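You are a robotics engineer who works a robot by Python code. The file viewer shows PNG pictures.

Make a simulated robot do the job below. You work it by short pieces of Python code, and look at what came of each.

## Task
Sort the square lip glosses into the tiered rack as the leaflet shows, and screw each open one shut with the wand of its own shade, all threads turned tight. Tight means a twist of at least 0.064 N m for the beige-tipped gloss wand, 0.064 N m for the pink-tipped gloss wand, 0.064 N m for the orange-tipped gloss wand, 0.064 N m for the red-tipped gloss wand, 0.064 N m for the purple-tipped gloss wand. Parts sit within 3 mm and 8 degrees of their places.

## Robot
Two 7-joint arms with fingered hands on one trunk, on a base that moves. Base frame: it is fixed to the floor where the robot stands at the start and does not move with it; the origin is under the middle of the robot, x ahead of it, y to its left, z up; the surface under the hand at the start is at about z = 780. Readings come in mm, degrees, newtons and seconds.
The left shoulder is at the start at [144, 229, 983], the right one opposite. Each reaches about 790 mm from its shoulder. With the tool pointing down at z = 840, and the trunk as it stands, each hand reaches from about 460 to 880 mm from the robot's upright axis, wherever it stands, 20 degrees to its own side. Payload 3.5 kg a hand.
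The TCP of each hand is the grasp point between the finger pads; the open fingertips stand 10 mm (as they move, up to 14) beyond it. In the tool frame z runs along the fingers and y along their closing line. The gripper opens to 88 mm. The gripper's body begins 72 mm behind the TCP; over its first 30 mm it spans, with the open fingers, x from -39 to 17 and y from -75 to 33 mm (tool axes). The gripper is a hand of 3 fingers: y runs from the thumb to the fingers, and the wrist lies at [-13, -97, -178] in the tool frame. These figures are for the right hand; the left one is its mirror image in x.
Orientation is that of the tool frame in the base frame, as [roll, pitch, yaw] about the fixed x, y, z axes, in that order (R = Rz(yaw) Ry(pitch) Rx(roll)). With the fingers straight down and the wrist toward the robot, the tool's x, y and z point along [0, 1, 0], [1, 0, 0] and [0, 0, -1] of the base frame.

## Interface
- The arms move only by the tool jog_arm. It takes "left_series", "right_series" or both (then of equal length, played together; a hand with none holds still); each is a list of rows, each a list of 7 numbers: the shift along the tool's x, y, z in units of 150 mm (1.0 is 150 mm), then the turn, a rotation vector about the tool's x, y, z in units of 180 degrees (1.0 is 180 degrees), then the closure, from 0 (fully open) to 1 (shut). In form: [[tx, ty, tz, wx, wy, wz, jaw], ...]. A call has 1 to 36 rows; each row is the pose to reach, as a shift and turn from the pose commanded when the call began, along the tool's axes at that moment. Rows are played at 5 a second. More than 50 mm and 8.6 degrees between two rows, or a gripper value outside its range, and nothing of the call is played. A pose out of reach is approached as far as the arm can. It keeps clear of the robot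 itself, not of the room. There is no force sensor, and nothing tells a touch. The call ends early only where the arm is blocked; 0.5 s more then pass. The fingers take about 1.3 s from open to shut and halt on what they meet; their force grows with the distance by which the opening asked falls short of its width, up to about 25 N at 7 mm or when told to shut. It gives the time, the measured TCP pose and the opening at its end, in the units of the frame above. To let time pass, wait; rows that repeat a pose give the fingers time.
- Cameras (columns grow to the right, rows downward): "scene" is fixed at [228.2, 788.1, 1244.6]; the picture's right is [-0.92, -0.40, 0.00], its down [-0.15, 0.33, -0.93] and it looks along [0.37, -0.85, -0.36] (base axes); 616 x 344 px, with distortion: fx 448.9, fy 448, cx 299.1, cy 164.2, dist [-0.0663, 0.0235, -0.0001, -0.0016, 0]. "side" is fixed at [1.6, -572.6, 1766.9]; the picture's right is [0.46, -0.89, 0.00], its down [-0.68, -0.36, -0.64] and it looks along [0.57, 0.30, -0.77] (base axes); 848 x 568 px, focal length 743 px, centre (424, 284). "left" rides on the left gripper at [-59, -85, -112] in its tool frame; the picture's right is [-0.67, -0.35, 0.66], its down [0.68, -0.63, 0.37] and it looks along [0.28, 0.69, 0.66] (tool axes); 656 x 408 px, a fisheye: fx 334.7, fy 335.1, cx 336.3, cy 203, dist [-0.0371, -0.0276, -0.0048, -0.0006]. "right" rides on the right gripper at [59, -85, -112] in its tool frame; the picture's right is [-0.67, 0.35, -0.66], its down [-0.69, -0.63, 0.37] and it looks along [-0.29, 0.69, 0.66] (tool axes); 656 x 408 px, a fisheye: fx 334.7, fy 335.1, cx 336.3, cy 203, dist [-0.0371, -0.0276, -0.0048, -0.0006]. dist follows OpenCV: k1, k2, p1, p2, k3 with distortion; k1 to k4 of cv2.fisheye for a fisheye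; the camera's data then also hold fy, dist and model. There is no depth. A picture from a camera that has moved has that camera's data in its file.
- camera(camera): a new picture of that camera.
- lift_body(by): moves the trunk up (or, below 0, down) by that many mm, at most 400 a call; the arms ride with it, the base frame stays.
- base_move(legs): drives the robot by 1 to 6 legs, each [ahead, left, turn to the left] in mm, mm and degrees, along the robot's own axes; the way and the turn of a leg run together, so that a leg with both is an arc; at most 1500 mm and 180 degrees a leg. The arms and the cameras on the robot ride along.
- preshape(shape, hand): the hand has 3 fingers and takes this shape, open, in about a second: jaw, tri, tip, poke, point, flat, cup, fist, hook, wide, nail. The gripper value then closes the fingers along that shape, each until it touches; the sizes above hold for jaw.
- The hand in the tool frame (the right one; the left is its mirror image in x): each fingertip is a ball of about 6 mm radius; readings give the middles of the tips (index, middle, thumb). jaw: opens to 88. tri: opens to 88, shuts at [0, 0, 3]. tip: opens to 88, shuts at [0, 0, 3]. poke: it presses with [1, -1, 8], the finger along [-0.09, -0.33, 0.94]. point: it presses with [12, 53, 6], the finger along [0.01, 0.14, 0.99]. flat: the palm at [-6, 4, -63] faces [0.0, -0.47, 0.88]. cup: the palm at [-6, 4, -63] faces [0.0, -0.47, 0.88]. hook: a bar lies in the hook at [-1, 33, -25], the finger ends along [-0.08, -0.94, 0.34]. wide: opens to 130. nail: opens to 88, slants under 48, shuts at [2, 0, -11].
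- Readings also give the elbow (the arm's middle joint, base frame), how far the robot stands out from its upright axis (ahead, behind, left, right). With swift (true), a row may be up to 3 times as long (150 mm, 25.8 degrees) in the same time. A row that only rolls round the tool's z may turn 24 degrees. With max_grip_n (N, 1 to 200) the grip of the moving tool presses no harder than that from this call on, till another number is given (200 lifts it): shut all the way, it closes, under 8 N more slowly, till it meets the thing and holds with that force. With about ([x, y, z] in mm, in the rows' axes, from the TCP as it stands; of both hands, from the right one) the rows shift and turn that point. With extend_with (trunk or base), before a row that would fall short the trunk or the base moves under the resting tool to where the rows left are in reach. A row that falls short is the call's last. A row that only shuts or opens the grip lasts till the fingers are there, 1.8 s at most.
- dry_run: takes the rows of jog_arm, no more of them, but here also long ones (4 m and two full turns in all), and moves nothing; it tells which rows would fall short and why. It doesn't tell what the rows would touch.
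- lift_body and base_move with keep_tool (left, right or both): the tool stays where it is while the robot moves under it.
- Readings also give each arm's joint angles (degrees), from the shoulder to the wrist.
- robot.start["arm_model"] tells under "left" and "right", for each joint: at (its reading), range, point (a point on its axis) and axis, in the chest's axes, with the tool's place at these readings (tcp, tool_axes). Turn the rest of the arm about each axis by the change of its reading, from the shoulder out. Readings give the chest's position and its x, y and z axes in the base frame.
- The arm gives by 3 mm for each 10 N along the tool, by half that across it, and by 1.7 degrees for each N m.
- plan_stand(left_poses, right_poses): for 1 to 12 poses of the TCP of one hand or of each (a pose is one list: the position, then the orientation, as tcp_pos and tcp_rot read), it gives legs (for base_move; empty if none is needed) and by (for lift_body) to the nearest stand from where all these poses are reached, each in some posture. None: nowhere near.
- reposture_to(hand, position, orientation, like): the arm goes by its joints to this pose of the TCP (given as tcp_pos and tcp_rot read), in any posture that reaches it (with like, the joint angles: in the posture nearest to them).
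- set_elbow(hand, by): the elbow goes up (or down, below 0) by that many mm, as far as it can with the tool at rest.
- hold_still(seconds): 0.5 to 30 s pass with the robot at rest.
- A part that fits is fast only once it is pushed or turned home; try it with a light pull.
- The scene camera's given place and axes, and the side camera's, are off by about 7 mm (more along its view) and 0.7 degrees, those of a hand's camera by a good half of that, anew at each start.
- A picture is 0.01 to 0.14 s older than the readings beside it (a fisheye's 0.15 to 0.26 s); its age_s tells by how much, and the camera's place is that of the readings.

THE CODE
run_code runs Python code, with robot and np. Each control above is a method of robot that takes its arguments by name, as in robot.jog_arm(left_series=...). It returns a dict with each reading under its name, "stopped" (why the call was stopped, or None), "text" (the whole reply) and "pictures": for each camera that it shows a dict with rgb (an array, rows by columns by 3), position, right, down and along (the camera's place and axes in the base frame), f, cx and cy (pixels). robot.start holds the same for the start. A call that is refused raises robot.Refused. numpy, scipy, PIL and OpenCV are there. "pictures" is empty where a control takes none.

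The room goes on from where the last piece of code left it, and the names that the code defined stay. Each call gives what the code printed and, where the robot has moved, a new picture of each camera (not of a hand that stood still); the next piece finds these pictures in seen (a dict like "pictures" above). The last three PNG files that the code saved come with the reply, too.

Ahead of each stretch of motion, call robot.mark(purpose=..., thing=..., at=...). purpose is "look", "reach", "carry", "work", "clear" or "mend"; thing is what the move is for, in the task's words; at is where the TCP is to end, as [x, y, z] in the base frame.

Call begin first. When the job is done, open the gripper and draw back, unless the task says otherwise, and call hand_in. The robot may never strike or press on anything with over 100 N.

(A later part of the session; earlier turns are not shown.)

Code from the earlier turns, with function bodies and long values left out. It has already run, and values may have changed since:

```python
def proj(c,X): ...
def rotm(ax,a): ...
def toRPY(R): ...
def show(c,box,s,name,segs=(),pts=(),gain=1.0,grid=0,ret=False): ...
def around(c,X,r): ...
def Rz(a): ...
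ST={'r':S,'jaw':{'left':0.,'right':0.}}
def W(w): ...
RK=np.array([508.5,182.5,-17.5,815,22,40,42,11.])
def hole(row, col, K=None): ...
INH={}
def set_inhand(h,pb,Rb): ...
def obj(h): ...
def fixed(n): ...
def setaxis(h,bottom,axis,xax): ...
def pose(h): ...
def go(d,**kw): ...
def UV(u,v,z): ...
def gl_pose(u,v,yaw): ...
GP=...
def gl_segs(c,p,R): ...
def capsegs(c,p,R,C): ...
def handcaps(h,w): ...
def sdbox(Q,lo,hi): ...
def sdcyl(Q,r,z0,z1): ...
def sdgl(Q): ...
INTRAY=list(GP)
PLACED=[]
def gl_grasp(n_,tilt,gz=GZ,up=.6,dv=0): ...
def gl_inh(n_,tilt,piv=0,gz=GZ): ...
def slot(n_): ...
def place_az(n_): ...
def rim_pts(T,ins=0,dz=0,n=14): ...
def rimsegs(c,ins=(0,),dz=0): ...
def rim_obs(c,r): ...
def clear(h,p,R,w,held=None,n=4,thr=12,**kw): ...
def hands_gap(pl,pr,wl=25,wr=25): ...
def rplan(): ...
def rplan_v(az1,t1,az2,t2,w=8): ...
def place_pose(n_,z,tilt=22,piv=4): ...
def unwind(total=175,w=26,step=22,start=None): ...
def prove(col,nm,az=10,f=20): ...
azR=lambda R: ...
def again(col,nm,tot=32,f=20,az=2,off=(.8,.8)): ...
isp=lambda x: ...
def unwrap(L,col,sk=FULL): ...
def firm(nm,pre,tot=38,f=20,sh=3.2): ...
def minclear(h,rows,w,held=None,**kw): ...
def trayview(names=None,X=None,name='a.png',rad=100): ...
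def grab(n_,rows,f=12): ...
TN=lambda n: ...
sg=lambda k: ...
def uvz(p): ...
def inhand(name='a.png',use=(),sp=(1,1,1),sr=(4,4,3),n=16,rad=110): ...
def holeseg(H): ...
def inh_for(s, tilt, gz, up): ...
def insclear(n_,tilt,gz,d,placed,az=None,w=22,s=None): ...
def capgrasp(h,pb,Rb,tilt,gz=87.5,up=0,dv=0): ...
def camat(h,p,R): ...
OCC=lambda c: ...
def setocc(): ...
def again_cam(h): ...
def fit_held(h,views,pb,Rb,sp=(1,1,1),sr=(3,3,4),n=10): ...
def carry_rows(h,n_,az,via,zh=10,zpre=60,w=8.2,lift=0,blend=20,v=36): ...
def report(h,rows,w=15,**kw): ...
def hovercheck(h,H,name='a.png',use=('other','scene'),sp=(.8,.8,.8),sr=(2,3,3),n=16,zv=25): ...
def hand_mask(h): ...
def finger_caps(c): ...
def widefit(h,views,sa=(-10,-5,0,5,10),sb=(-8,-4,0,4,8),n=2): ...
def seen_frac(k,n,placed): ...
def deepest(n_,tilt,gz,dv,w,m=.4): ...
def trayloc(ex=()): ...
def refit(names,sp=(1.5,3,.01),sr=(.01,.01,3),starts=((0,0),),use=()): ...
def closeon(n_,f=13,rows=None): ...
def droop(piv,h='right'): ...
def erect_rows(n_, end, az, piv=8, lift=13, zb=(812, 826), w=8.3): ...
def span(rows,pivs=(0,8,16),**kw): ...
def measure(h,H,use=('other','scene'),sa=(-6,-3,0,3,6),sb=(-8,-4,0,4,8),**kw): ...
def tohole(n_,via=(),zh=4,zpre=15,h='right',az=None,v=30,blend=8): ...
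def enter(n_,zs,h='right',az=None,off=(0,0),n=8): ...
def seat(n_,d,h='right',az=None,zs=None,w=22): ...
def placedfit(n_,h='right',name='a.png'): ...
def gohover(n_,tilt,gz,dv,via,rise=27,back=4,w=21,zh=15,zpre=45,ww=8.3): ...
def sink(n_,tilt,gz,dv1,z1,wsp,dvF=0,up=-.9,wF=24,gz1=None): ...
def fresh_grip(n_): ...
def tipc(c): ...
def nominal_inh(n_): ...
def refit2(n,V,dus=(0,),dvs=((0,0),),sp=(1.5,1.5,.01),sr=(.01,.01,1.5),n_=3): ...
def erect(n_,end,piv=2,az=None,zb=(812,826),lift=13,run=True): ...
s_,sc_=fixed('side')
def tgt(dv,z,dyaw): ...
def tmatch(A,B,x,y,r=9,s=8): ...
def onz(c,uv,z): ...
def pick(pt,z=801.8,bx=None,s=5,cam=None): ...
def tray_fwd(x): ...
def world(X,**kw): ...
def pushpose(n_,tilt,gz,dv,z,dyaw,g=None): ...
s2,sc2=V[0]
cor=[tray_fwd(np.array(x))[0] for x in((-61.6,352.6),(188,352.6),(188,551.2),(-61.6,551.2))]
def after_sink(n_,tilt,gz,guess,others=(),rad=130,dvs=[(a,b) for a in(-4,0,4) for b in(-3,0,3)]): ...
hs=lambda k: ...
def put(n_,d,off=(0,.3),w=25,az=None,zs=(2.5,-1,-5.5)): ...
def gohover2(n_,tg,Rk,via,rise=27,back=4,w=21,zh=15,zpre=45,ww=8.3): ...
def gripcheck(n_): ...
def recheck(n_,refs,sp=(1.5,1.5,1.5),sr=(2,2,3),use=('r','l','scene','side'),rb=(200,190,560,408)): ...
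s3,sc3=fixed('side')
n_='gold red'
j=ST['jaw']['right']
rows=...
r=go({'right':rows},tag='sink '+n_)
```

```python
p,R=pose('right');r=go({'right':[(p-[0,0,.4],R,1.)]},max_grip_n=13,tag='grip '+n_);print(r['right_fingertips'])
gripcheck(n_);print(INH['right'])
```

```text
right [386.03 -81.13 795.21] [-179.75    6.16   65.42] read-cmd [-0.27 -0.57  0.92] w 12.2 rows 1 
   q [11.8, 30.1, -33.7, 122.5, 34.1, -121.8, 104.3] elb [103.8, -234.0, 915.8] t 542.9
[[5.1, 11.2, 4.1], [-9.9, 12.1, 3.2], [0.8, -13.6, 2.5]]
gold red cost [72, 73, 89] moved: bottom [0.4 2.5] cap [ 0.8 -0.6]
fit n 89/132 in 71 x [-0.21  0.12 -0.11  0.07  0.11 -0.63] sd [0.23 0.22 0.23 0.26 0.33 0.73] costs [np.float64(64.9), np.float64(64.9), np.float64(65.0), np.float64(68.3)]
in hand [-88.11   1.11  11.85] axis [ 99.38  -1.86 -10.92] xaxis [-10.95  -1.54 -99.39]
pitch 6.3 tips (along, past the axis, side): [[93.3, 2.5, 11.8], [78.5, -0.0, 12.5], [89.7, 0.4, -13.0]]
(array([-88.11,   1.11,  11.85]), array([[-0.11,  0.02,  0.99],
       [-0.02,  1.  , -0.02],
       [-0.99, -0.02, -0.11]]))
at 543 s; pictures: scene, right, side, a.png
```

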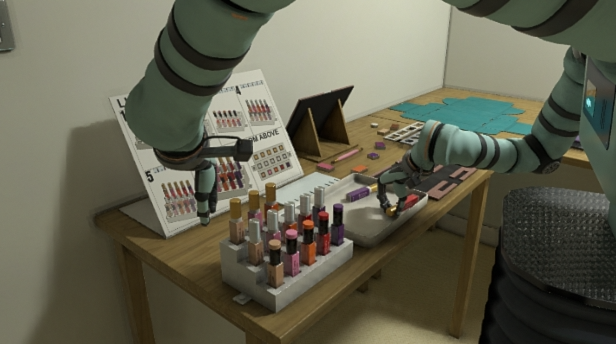

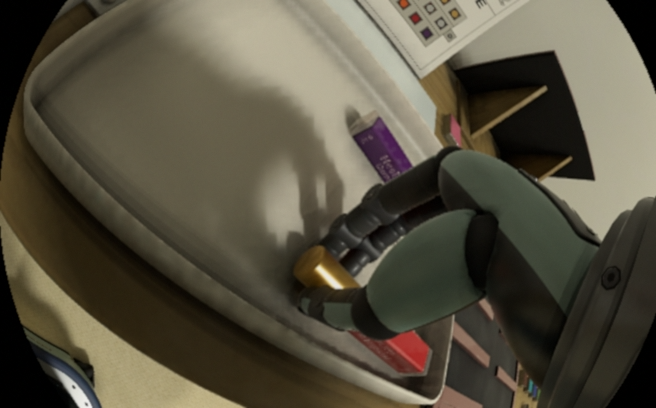

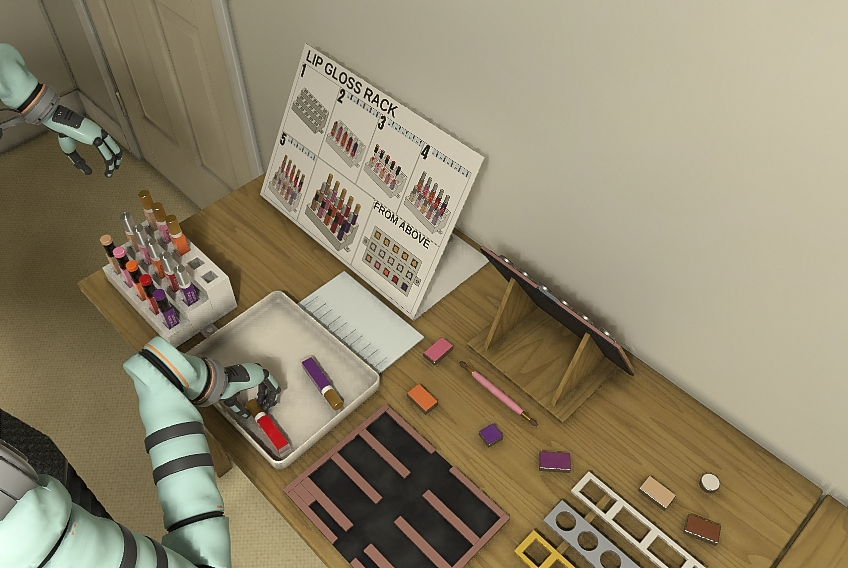

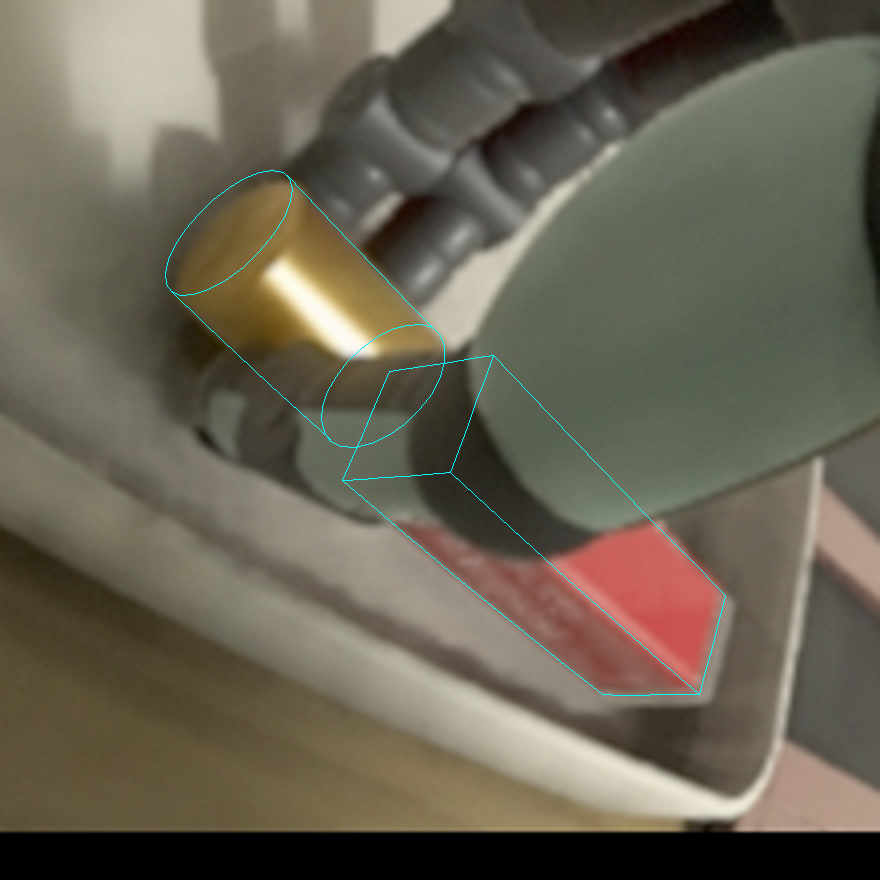

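```python
b,M=INH['right'];setaxis('right',b-M[:,2]*1.2,M[:,2],[M[0,0],0,M[2,0]])
erect(n_,(196,474,876),piv=1,zb=(826,840),lift=24)
```

```text
0 ([14.1, 19.6, 24.5, 32.1, 41.2, 51.0, 63.2, 76.5, 85.1, 78.0, 62.3, 38.7, 31.8], (14.1, 'gloss', 'wall'))
14 ([13.7, 15.6, 18.1, 24.9, 33.9, 44.1, 57.5, 72.0, 79.0, 63.4, 43.6, 24.0, 20.8], (13.7, 'gloss', 'wall'))
0 [386. -81. 799.] [  10.   27.  -31.  122.   32. -121.   99.] 0.0 22 [  93. -220.  907.]
5 [397. -69. 867.] [   4.   19.  -11.  133.   41. -109.   86.] 0.0 11 [  60. -195.  893.]
10 [459.  -7. 942.] [  7.  20.  -5. 127.  53. -71.  82.] 0.0 17 [  76. -201.  897.]
14 [511.  41. 966.] [ 11.  17. -10. 111.  59. -38.  68.] 0.0 33 [ 103. -183.  895.]
right [510.83  40.47 966.68] [-172.61  -82.79   64.74] read-cmd [-0.13 -1.12  0.61] w 10.0 rows 15 
   q [12.1, 22.8, -14.0, 112.4, 53.1, -32.7, 76.3] elb [106.8, -209.9, 903.2] t 546.3
[[4.3, 11.3, 4.4], [-9.4, 12.1, 3.4], [0.8, -13.6, 2.5]]
locate n 5 in 5 rms px 0.12 shift from first guess [ 0.37 -0.02  0.18 -0.07 -0.09  0.11]
[(135, -3, -4), (136, 0, 0), (136, 3, -4), (139, -3, 0), (140, -6, -4)]
in hand [-89.27   0.38  11.92] axis [ 99.47   0.28 -10.25] xaxis [-10.24  -1.68 -99.46]
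locate n 14 in 9 rms px 0.49 shift from first guess [-0.05 -0.17  0.22  0.02 -0.04  0.01]
locate n 6 in 5 rms px 0.13 shift from first guess [ 0.11  0.04  0.07 -0.02 -0.04  0.03]
fit n 94/198 in 73 x [-0.16  0.14  0.11 -0.07 -0.08 -0.19] sd [0.37 0.28 0.31 0.27 0.35 1.18] costs [np.float64(130.5), np.float64(130.5), np.float64(130.6), np.float64(130.6)]
in hand [-89.16   0.4   11.94] axis [ 99.49   0.41 -10.1 ] xaxis [-10.09  -2.02 -99.47]
pitch 5.8 tips (along, past the axis, side): [[93.8, 1.9, 10.5], [80.3, -0.4, 11.4], [90.4, -0.3, -14.4]]
in rack axes (back,left,up): offset [  2.9  -95.38  18.6 ] lean [1.13 1.32] turn -1.5
at 546 s; pictures: scene, right, side, a.png
```

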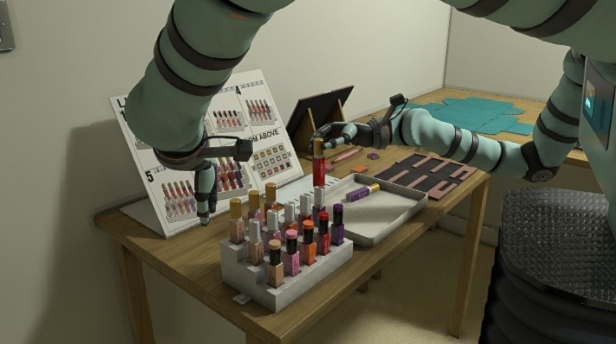

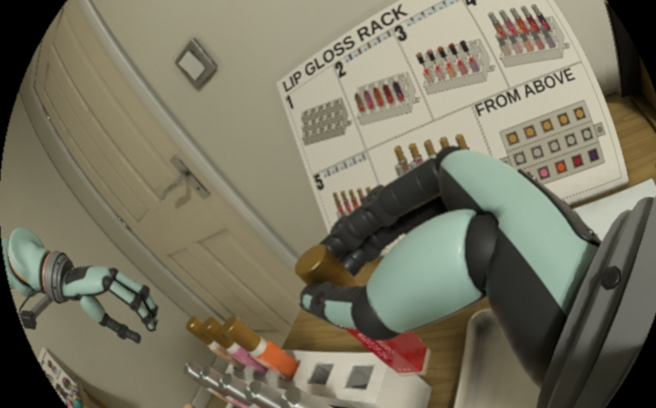

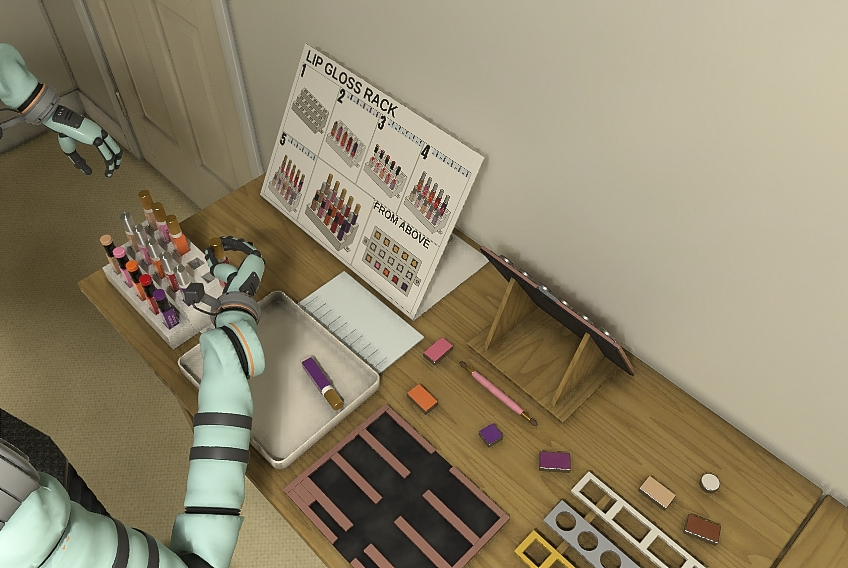

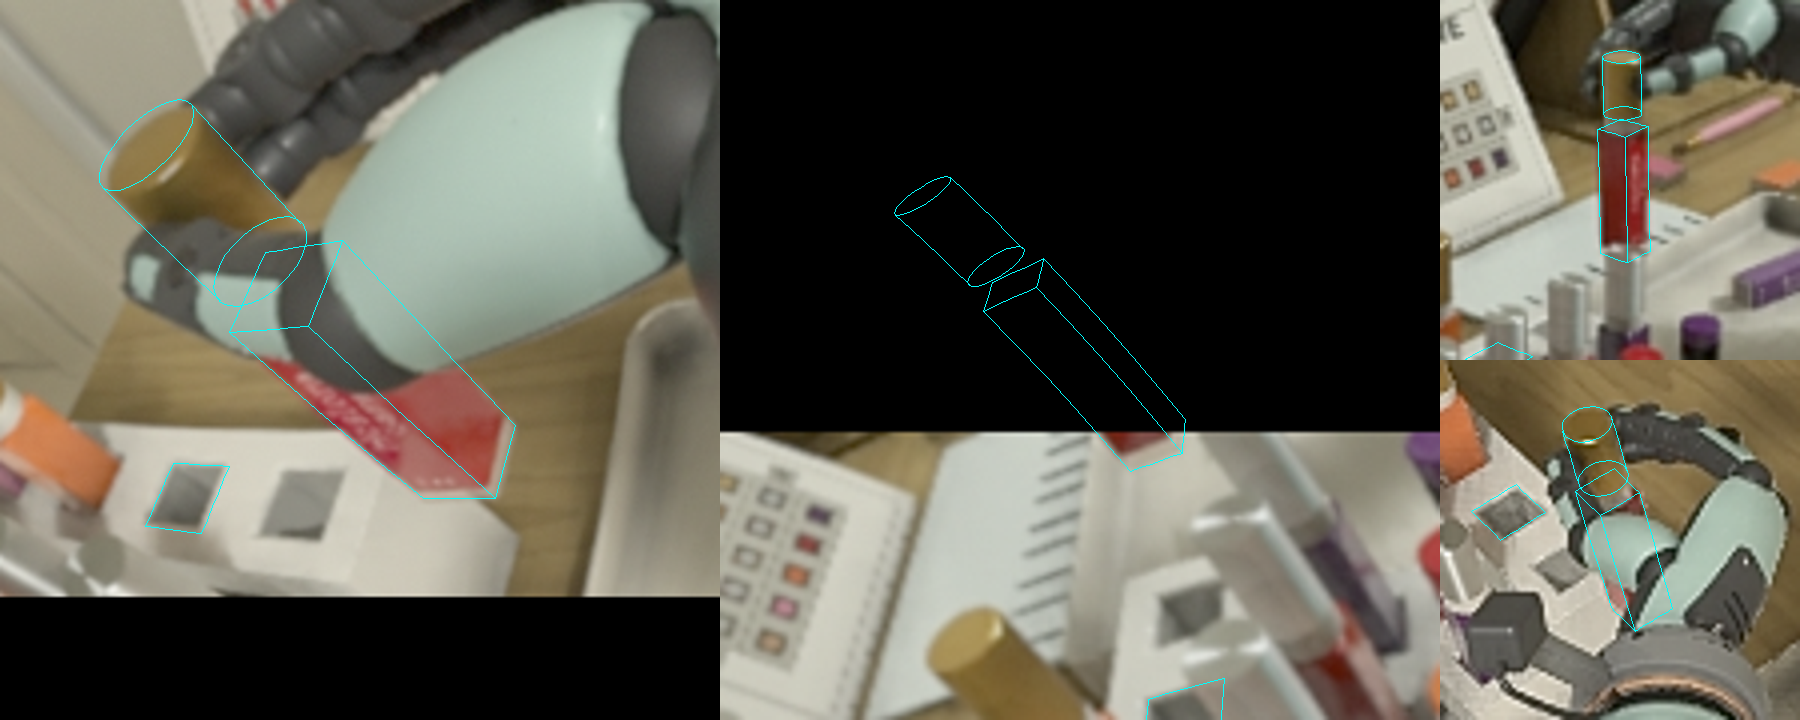

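```python
tohole(n_,via=[(240,473,877)],zpre=17,blend=10,v=34)
```

```text
([26.0, 16.1, 15.4, 13.0], (13.0, 'gloss', 'tier2')) 161
right [534.73 130.98 952.27] [177.06 -84.13  76.48] read-cmd [ 0.27  0.67 -0.17] w 10.0 rows 6 
   q [19.0, 11.5, -21.2, 101.3, 39.9, -27.2, 77.0] elb [139.0, -144.8, 898.5] t 547.8
[[4.3, 11.3, 4.4], [-9.4, 12.1, 3.4], [0.8, -13.6, 2.5]]
locate n 12 in 11 rms px 0.44 shift from first guess [ 0.28  1.28  0.63  0.29 -0.12  0.14]
few edges 2
fit n 123/198 in 99 x [-0.15  0.07  0.06 -0.17 -0.27  2.27] sd [0.26 0.2  0.28 0.21 0.3  1.  ] costs [np.float64(110.4), np.float64(110.5), np.float64(110.5), np.float64(110.6)]
in hand [-89.12   0.21  11.7 ] axis [99.53  0.71 -9.64] xaxis [ -9.65   1.94 -99.51]
pitch 5.5 tips (along, past the axis, side): [[93.8, 1.7, 10.4], [80.2, -0.6, 11.3], [90.3, -0.5, -14.5]]
in rack axes (back,left,up): offset [-0.37  2.37  5.25] lean [0.07 0.03] turn 2.4
[(12, (20.9, 'thumb', 'in14')), (15, (18.0, 'thumb', 'in14')), (18, (15.0, 'thumb', 'in14')), (21, (12.1, 'thumb', 'in14')), (24, (9.2, 'thumb', 'in14')), (27, (6.3, 'thumb', 'in14'))]
at 548 s; pictures: scene, right, side, a.png
```

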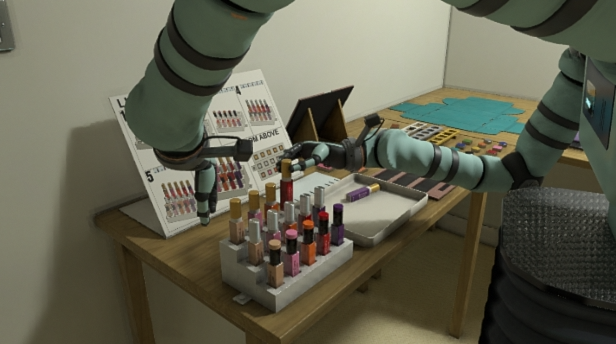

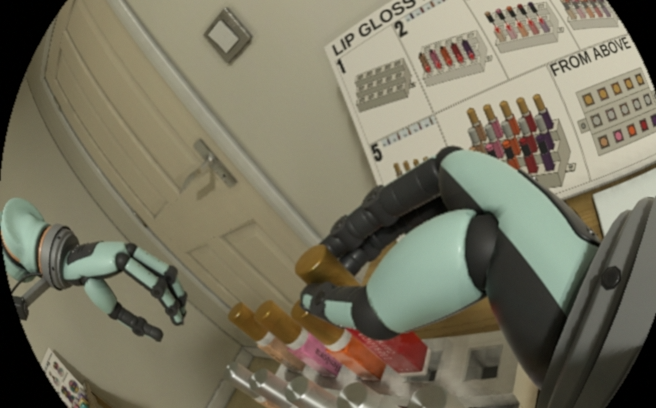

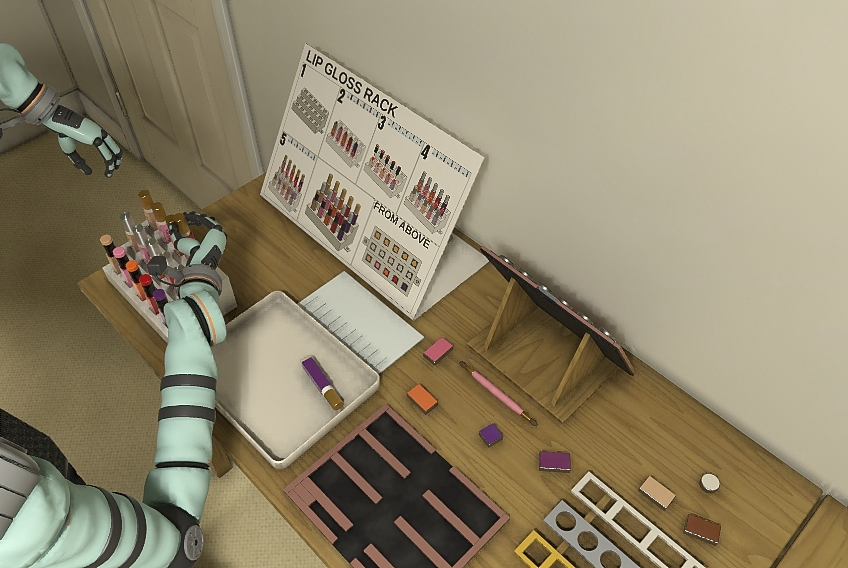

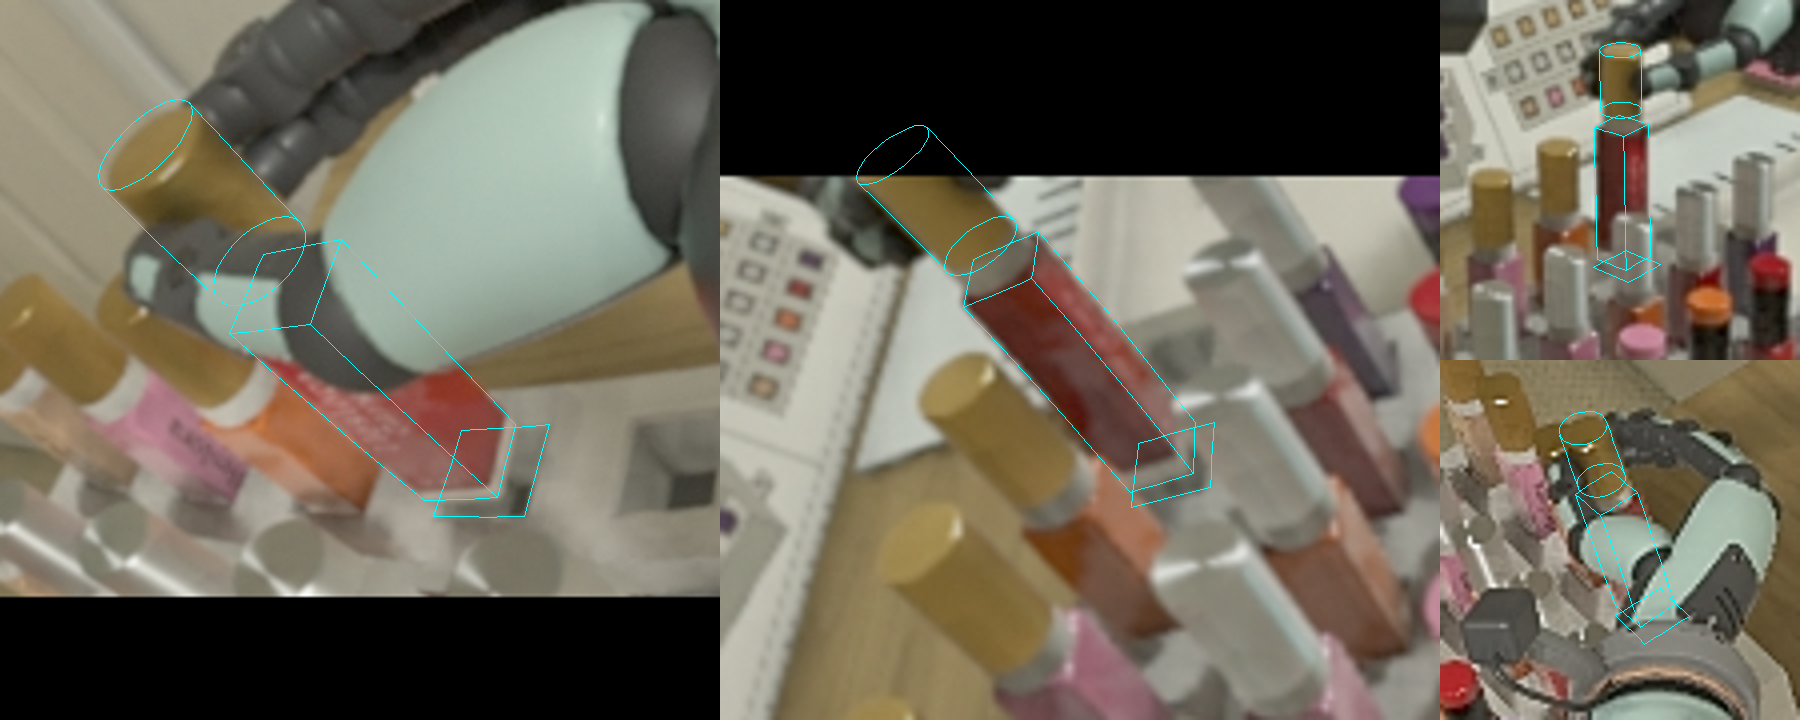

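```python
recheck(n_,[(2,1),(2,2),(1,1),(1,2),(1,3),(1,4)])
```

```text
locate n 12 in 11 rms px 0.45 shift from first guess [ 0.1   0.46  0.19  0.11 -0.04  0.07]
few edges 2
fit n 188/264 in 151 x [ 1.61  0.61 -0.67 -0.    0.97  3.95] sd [0.23 0.18 0.21 0.22 0.26 0.95] costs [np.float64(129.8), np.float64(132.2), np.float64(132.4), np.float64(132.9)]
in hand [-89.78   0.76  11.73] axis [ 99.35   0.81 -11.31] xaxis [-11.34   8.8  -98.96]
pitch 6.5 tips (along, past the axis, side): [[94.4, 3.4, 9.8], [80.9, 0.8, 10.7], [90.9, 1.1, -15.1]]
[0.18 2.45 4.56] [ 0.13 -0.87] 6.321427384420559
at 548 s; pictures: a.png, b.png
```

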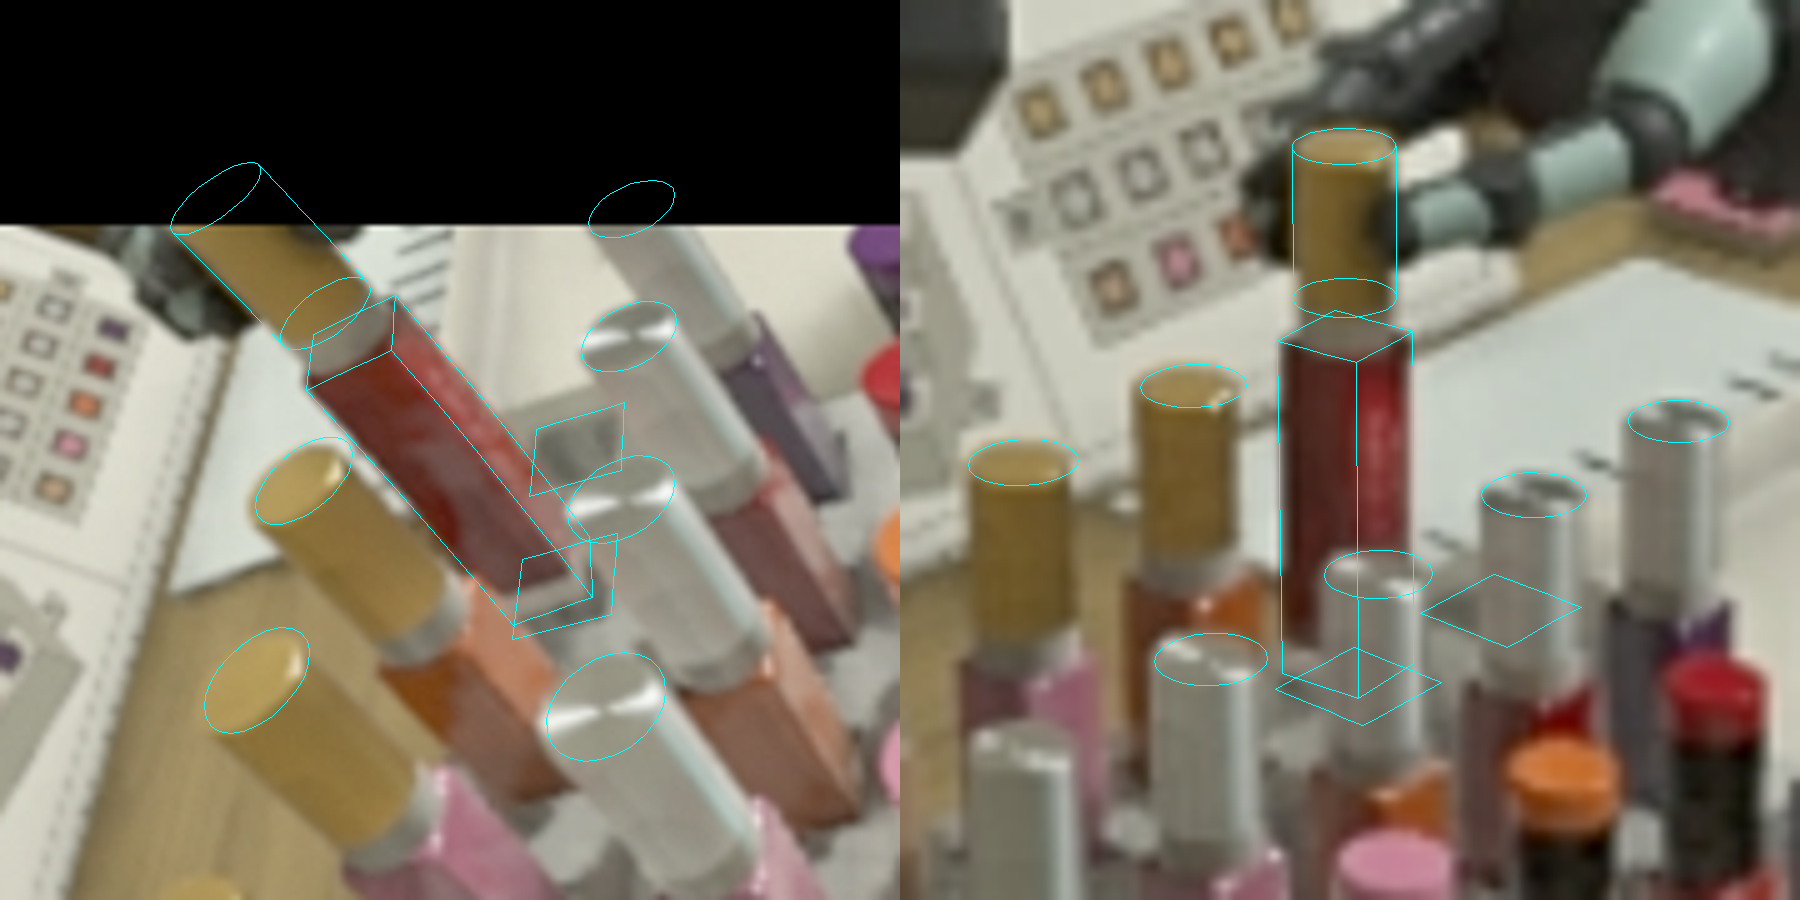

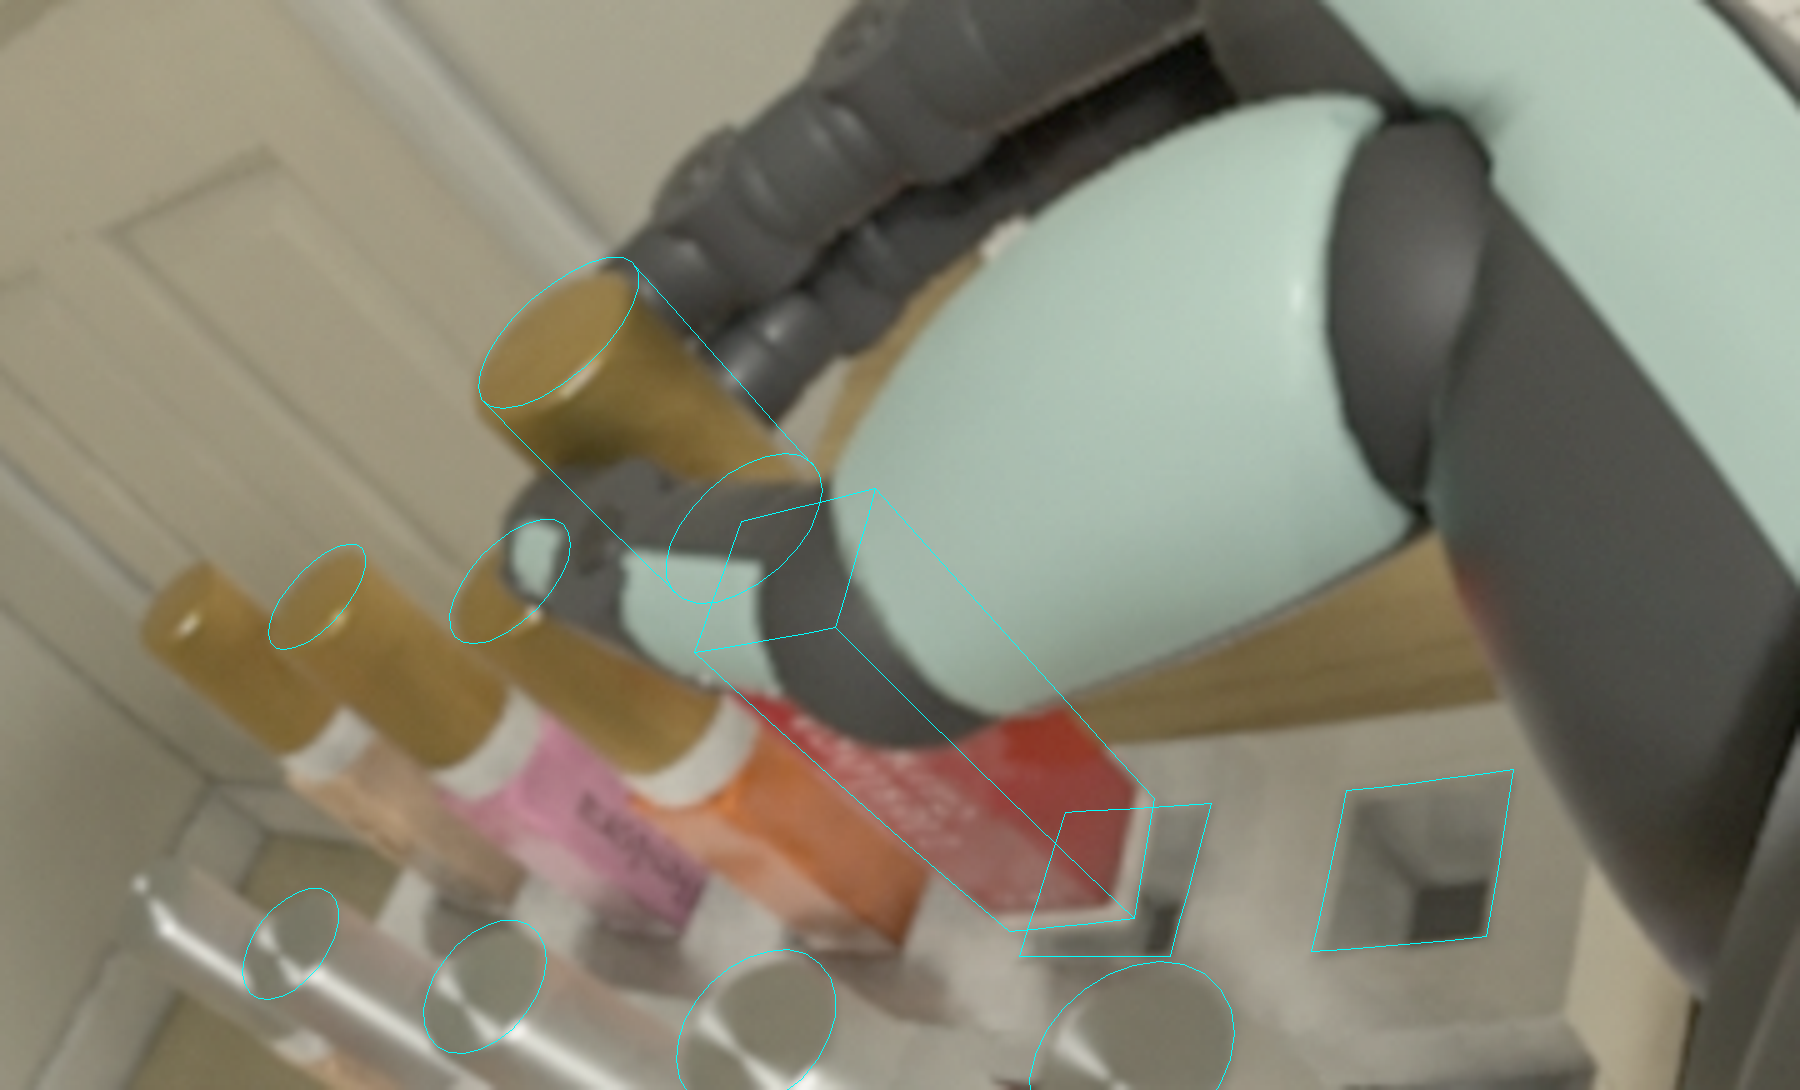

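```python
H=hole(*slot(n_));pb,Rb=obj('right');k4=round((toRPY(Rb)[2]-RK[2])/90)
set_inhand('right',H+Rz(RK[2])@[0,2.4,4.8],rotm(Rz(RK[2])[:,0],np.radians(.4))@Rz(RK[2]+90*k4+2.2))
put(n_,24,off=(0,0),w=25,zs=(3.5,1.8,-1,-5.5))
```

```text
in hand [-89.54   0.58  11.66] axis [ 99.45   0.6  -10.49] xaxis [-10.5    1.63 -99.43]
right [534.24 131.06 942.36] [177.49 -84.01  73.97] read-cmd [-0.45 -1.24 -2.53] w 11.1 rows 4 
   q [17.2, 9.4, -20.5, 100.7, 37.0, -26.0, 76.2] elb [131.7, -133.9, 889.5] t 549.0
[[5.6, 11.3, 4.4], [-11.2, 12.2, 3.0], [1.4, -13.0, 3.1]]
locate n 8 in 5 rms px 0.31 shift from first guess [ 0.63 -0.11 -0.28 -0.06 -0.04 -0.04]
few edges 2
fit n 138/198 in 109 x [ 0.88 -0.11  0.24 -0.42  0.64  0.55] sd [0.25 0.2  0.21 0.22 0.28 1.12] costs [np.float64(100.5), np.float64(102.8), np.float64(102.9), np.float64(103.1)]
in hand [-89.29  -0.19  11.75] axis [ 99.32   1.35 -11.58] xaxis [-11.61   2.57 -99.29]
pitch 6.6 tips (along, past the axis, side): [[95.3, 3.7, 10.2], [78.7, 0.4, 11.3], [90.9, 1.9, -14.0]]
in rack axes (back,left,up): offset [-0.04 -0.34 -6.38] lean [ 0.44 -0.64] turn 0.5
depth -6.379473347480825 slip -0.23729586393908164
[-13.9 -21.5 -24. ] [(9.8, 'thumb', 'in14'), (10.6, 'thumb', 'in13')]
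right [534.21 131.91 924.11] [172.87 -83.29  78.05] read-cmd [-1.56 -1.12 -1.15] w 11.1 rows 3 
   q [16.6, 9.2, -21.5, 98.4, 35.7, -22.6, 74.1] elb [129.2, -133.6, 891.4] t 549.9
[[5.6, 11.3, 4.4], [-11.2, 12.2, 3.0], [1.4, -13.0, 3.1]]
right [533.86 131.69 923.85] [172.72 -83.24  78.22] read-cmd [-1.05 -0.67 -0.77] w 22.4 rows 1 
   q [16.6, 9.2, -21.5, 98.4, 35.7, -22.8, 74.2] elb [129.2, -133.6, 891.4] t 551.3
few edges 4
few edges 1
placed: costs [75, 85, 89] foot [  0.12   0.15 -27.5 ] lean [1.01 0.44] turn 1.3
at 551 s; pictures: scene, right, side, a.png
```

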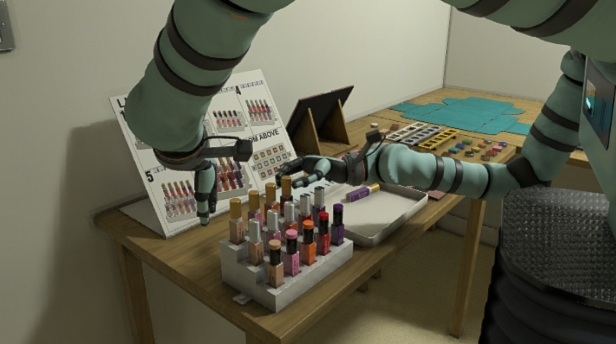

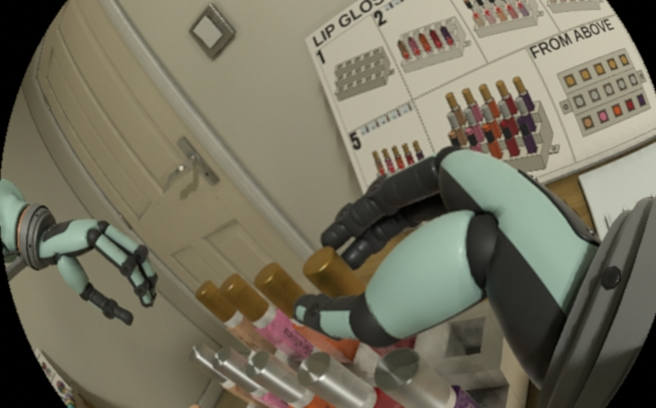

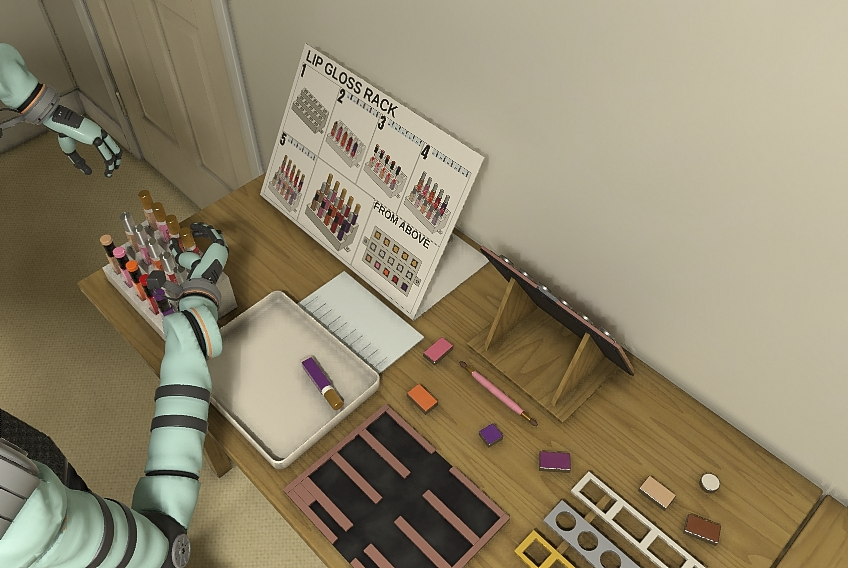

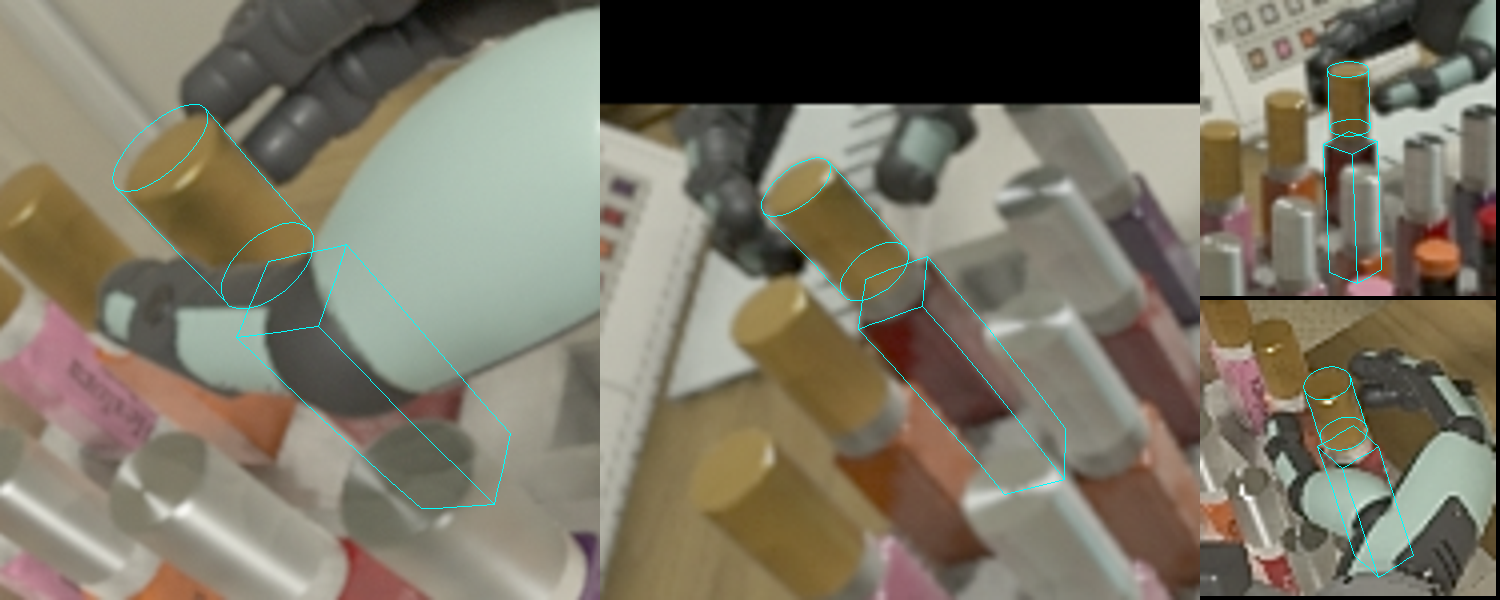

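```python
n_='gold purple';refit2(n_,[fixed('side')],dvs=((0,0),(2,2),(-2,-2)),n_=4);print(GP[n_])
print(clear('right',*gl_grasp(n_,9,86.5,up=-.9),25,ex=[n_],n=3,thr=30))
gohover2(n_,*pushpose(n_,9,86.5,0,0,0),[((170,470,945),.25),((25,485,885),.75)],rise=20,back=14,w=25,zh=16,zpre=46)
```

```text
gold purple cost [11, 13, 30] moved: bottom [ 0.1 -0. ] cap [0.1 0. ]
[ 54.23 501.1  189.14]
[(8.8, 'middle', 'wall')]
([1.5, 5.2, 30.6, 45.0, 74.3, 99, 99, 88.0, 75.3, 60.1, 44.1, 27.7, 13.3, 8.8], (1.5, 'index tip', 'in23')) 168
right [ 455.9  -177.97  813.47] [-179.85   -8.68   63.03] read-cmd [-0.75 -2.48  1.18] w 22.0 rows 14 
   q [9.8, 43.1, -15.9, 114.7, 41.8, -89.0, 88.3] elb [95.2, -298.4, 957.2] t 554.5
[[4.6, 18.0, 4.0], [-9.1, 17.4, 2.9], [0.5, -18.9, 2.7]]
locate_by n 41 in 34 shift [ 0.05  1.38  0.84  0.1  -0.04  0.12]
[-0.6 -0.2 17.8]
at 554 s; pictures: scene, right, side, a.png
```

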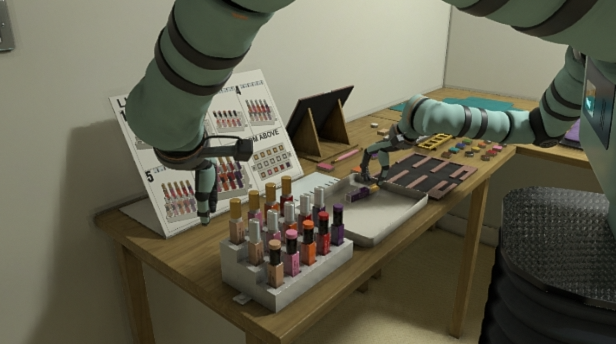

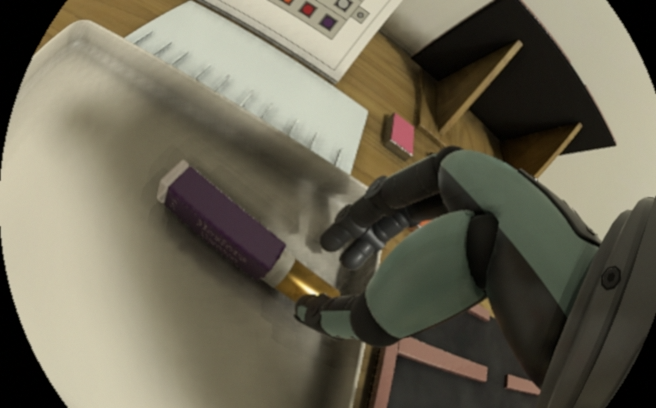

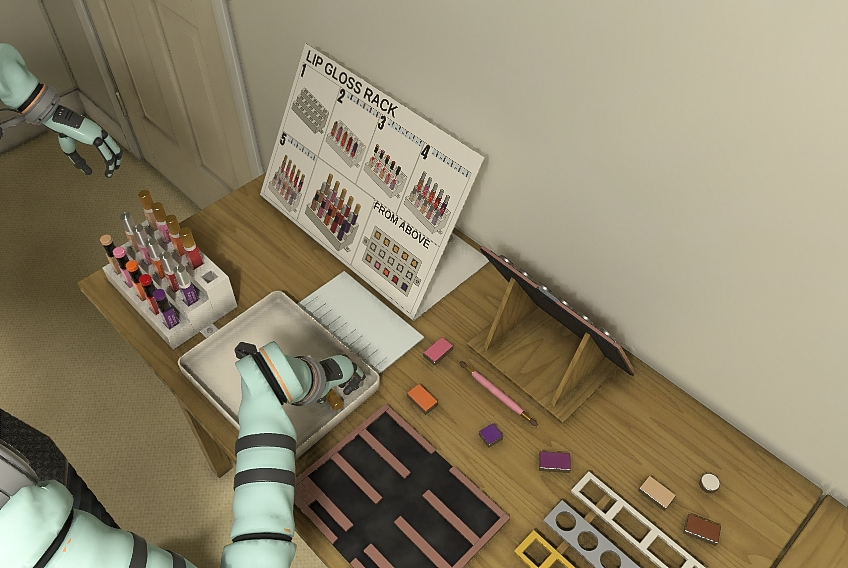

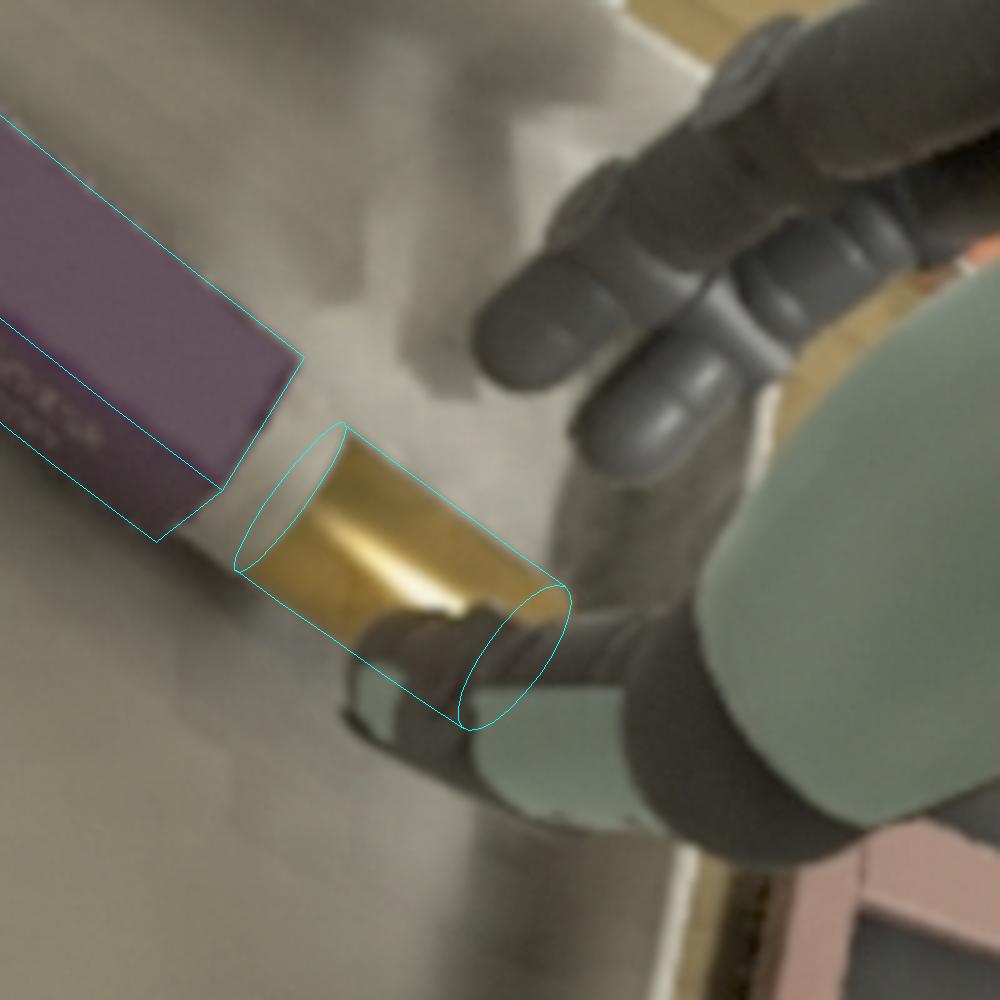

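```python
j=ST['jaw']['right']
rows=[(*pushpose(n_,9,86.8,0,z,0),j) for z in(12,5,.5,-1)]
r=go({'right':rows+[(*rows[-1][:2],1.)]},max_grip_n=13,tag='grip '+n_);print(r['right_fingertips'])
gripcheck(n_);print(INH['right'])
```

```text
right [ 456.24 -176.25  795.21] [179.94  -8.98  63.44] read-cmd [-0.62 -0.81 -0.53] w 12.0 rows 5 
   q [9.2, 43.0, -17.8, 112.2, 38.5, -83.9, 87.2] elb [92.3, -297.5, 955.1] t 556.2
[[5.5, 12.3, 4.4], [-9.4, 11.7, 3.4], [-0.5, -13.6, 2.8]]
gold purple cost [59, 76, 78] moved: bottom [-0.7 -1.5] cap [-1.  0.]
fit n 110/128 in 70 x [-0.09  0.14  0.06  0.08  0.27 -1.06] sd [0.25 0.25 0.13 0.28 0.34 0.66] costs [np.float64(61.9), np.float64(62.3), np.float64(62.6), np.float64(62.6)]
in hand [82.97 -2.06 15.54] axis [-98.69   1.7  -16.07] xaxis [ 16.1    1.94 -98.68]
pitch 9.2 tips (along, past the axis, side): [[78.5, 1.4, -13.0], [93.3, 2.9, -12.2], [84.2, 0.8, 13.0]]
(array([82.97, -2.06, 15.54]), array([[ 0.16, -0.01, -0.99],
       [ 0.02, -1.  ,  0.02],
       [-0.99, -0.02, -0.16]]))
at 556 s; pictures: scene, right, side, a.png
```

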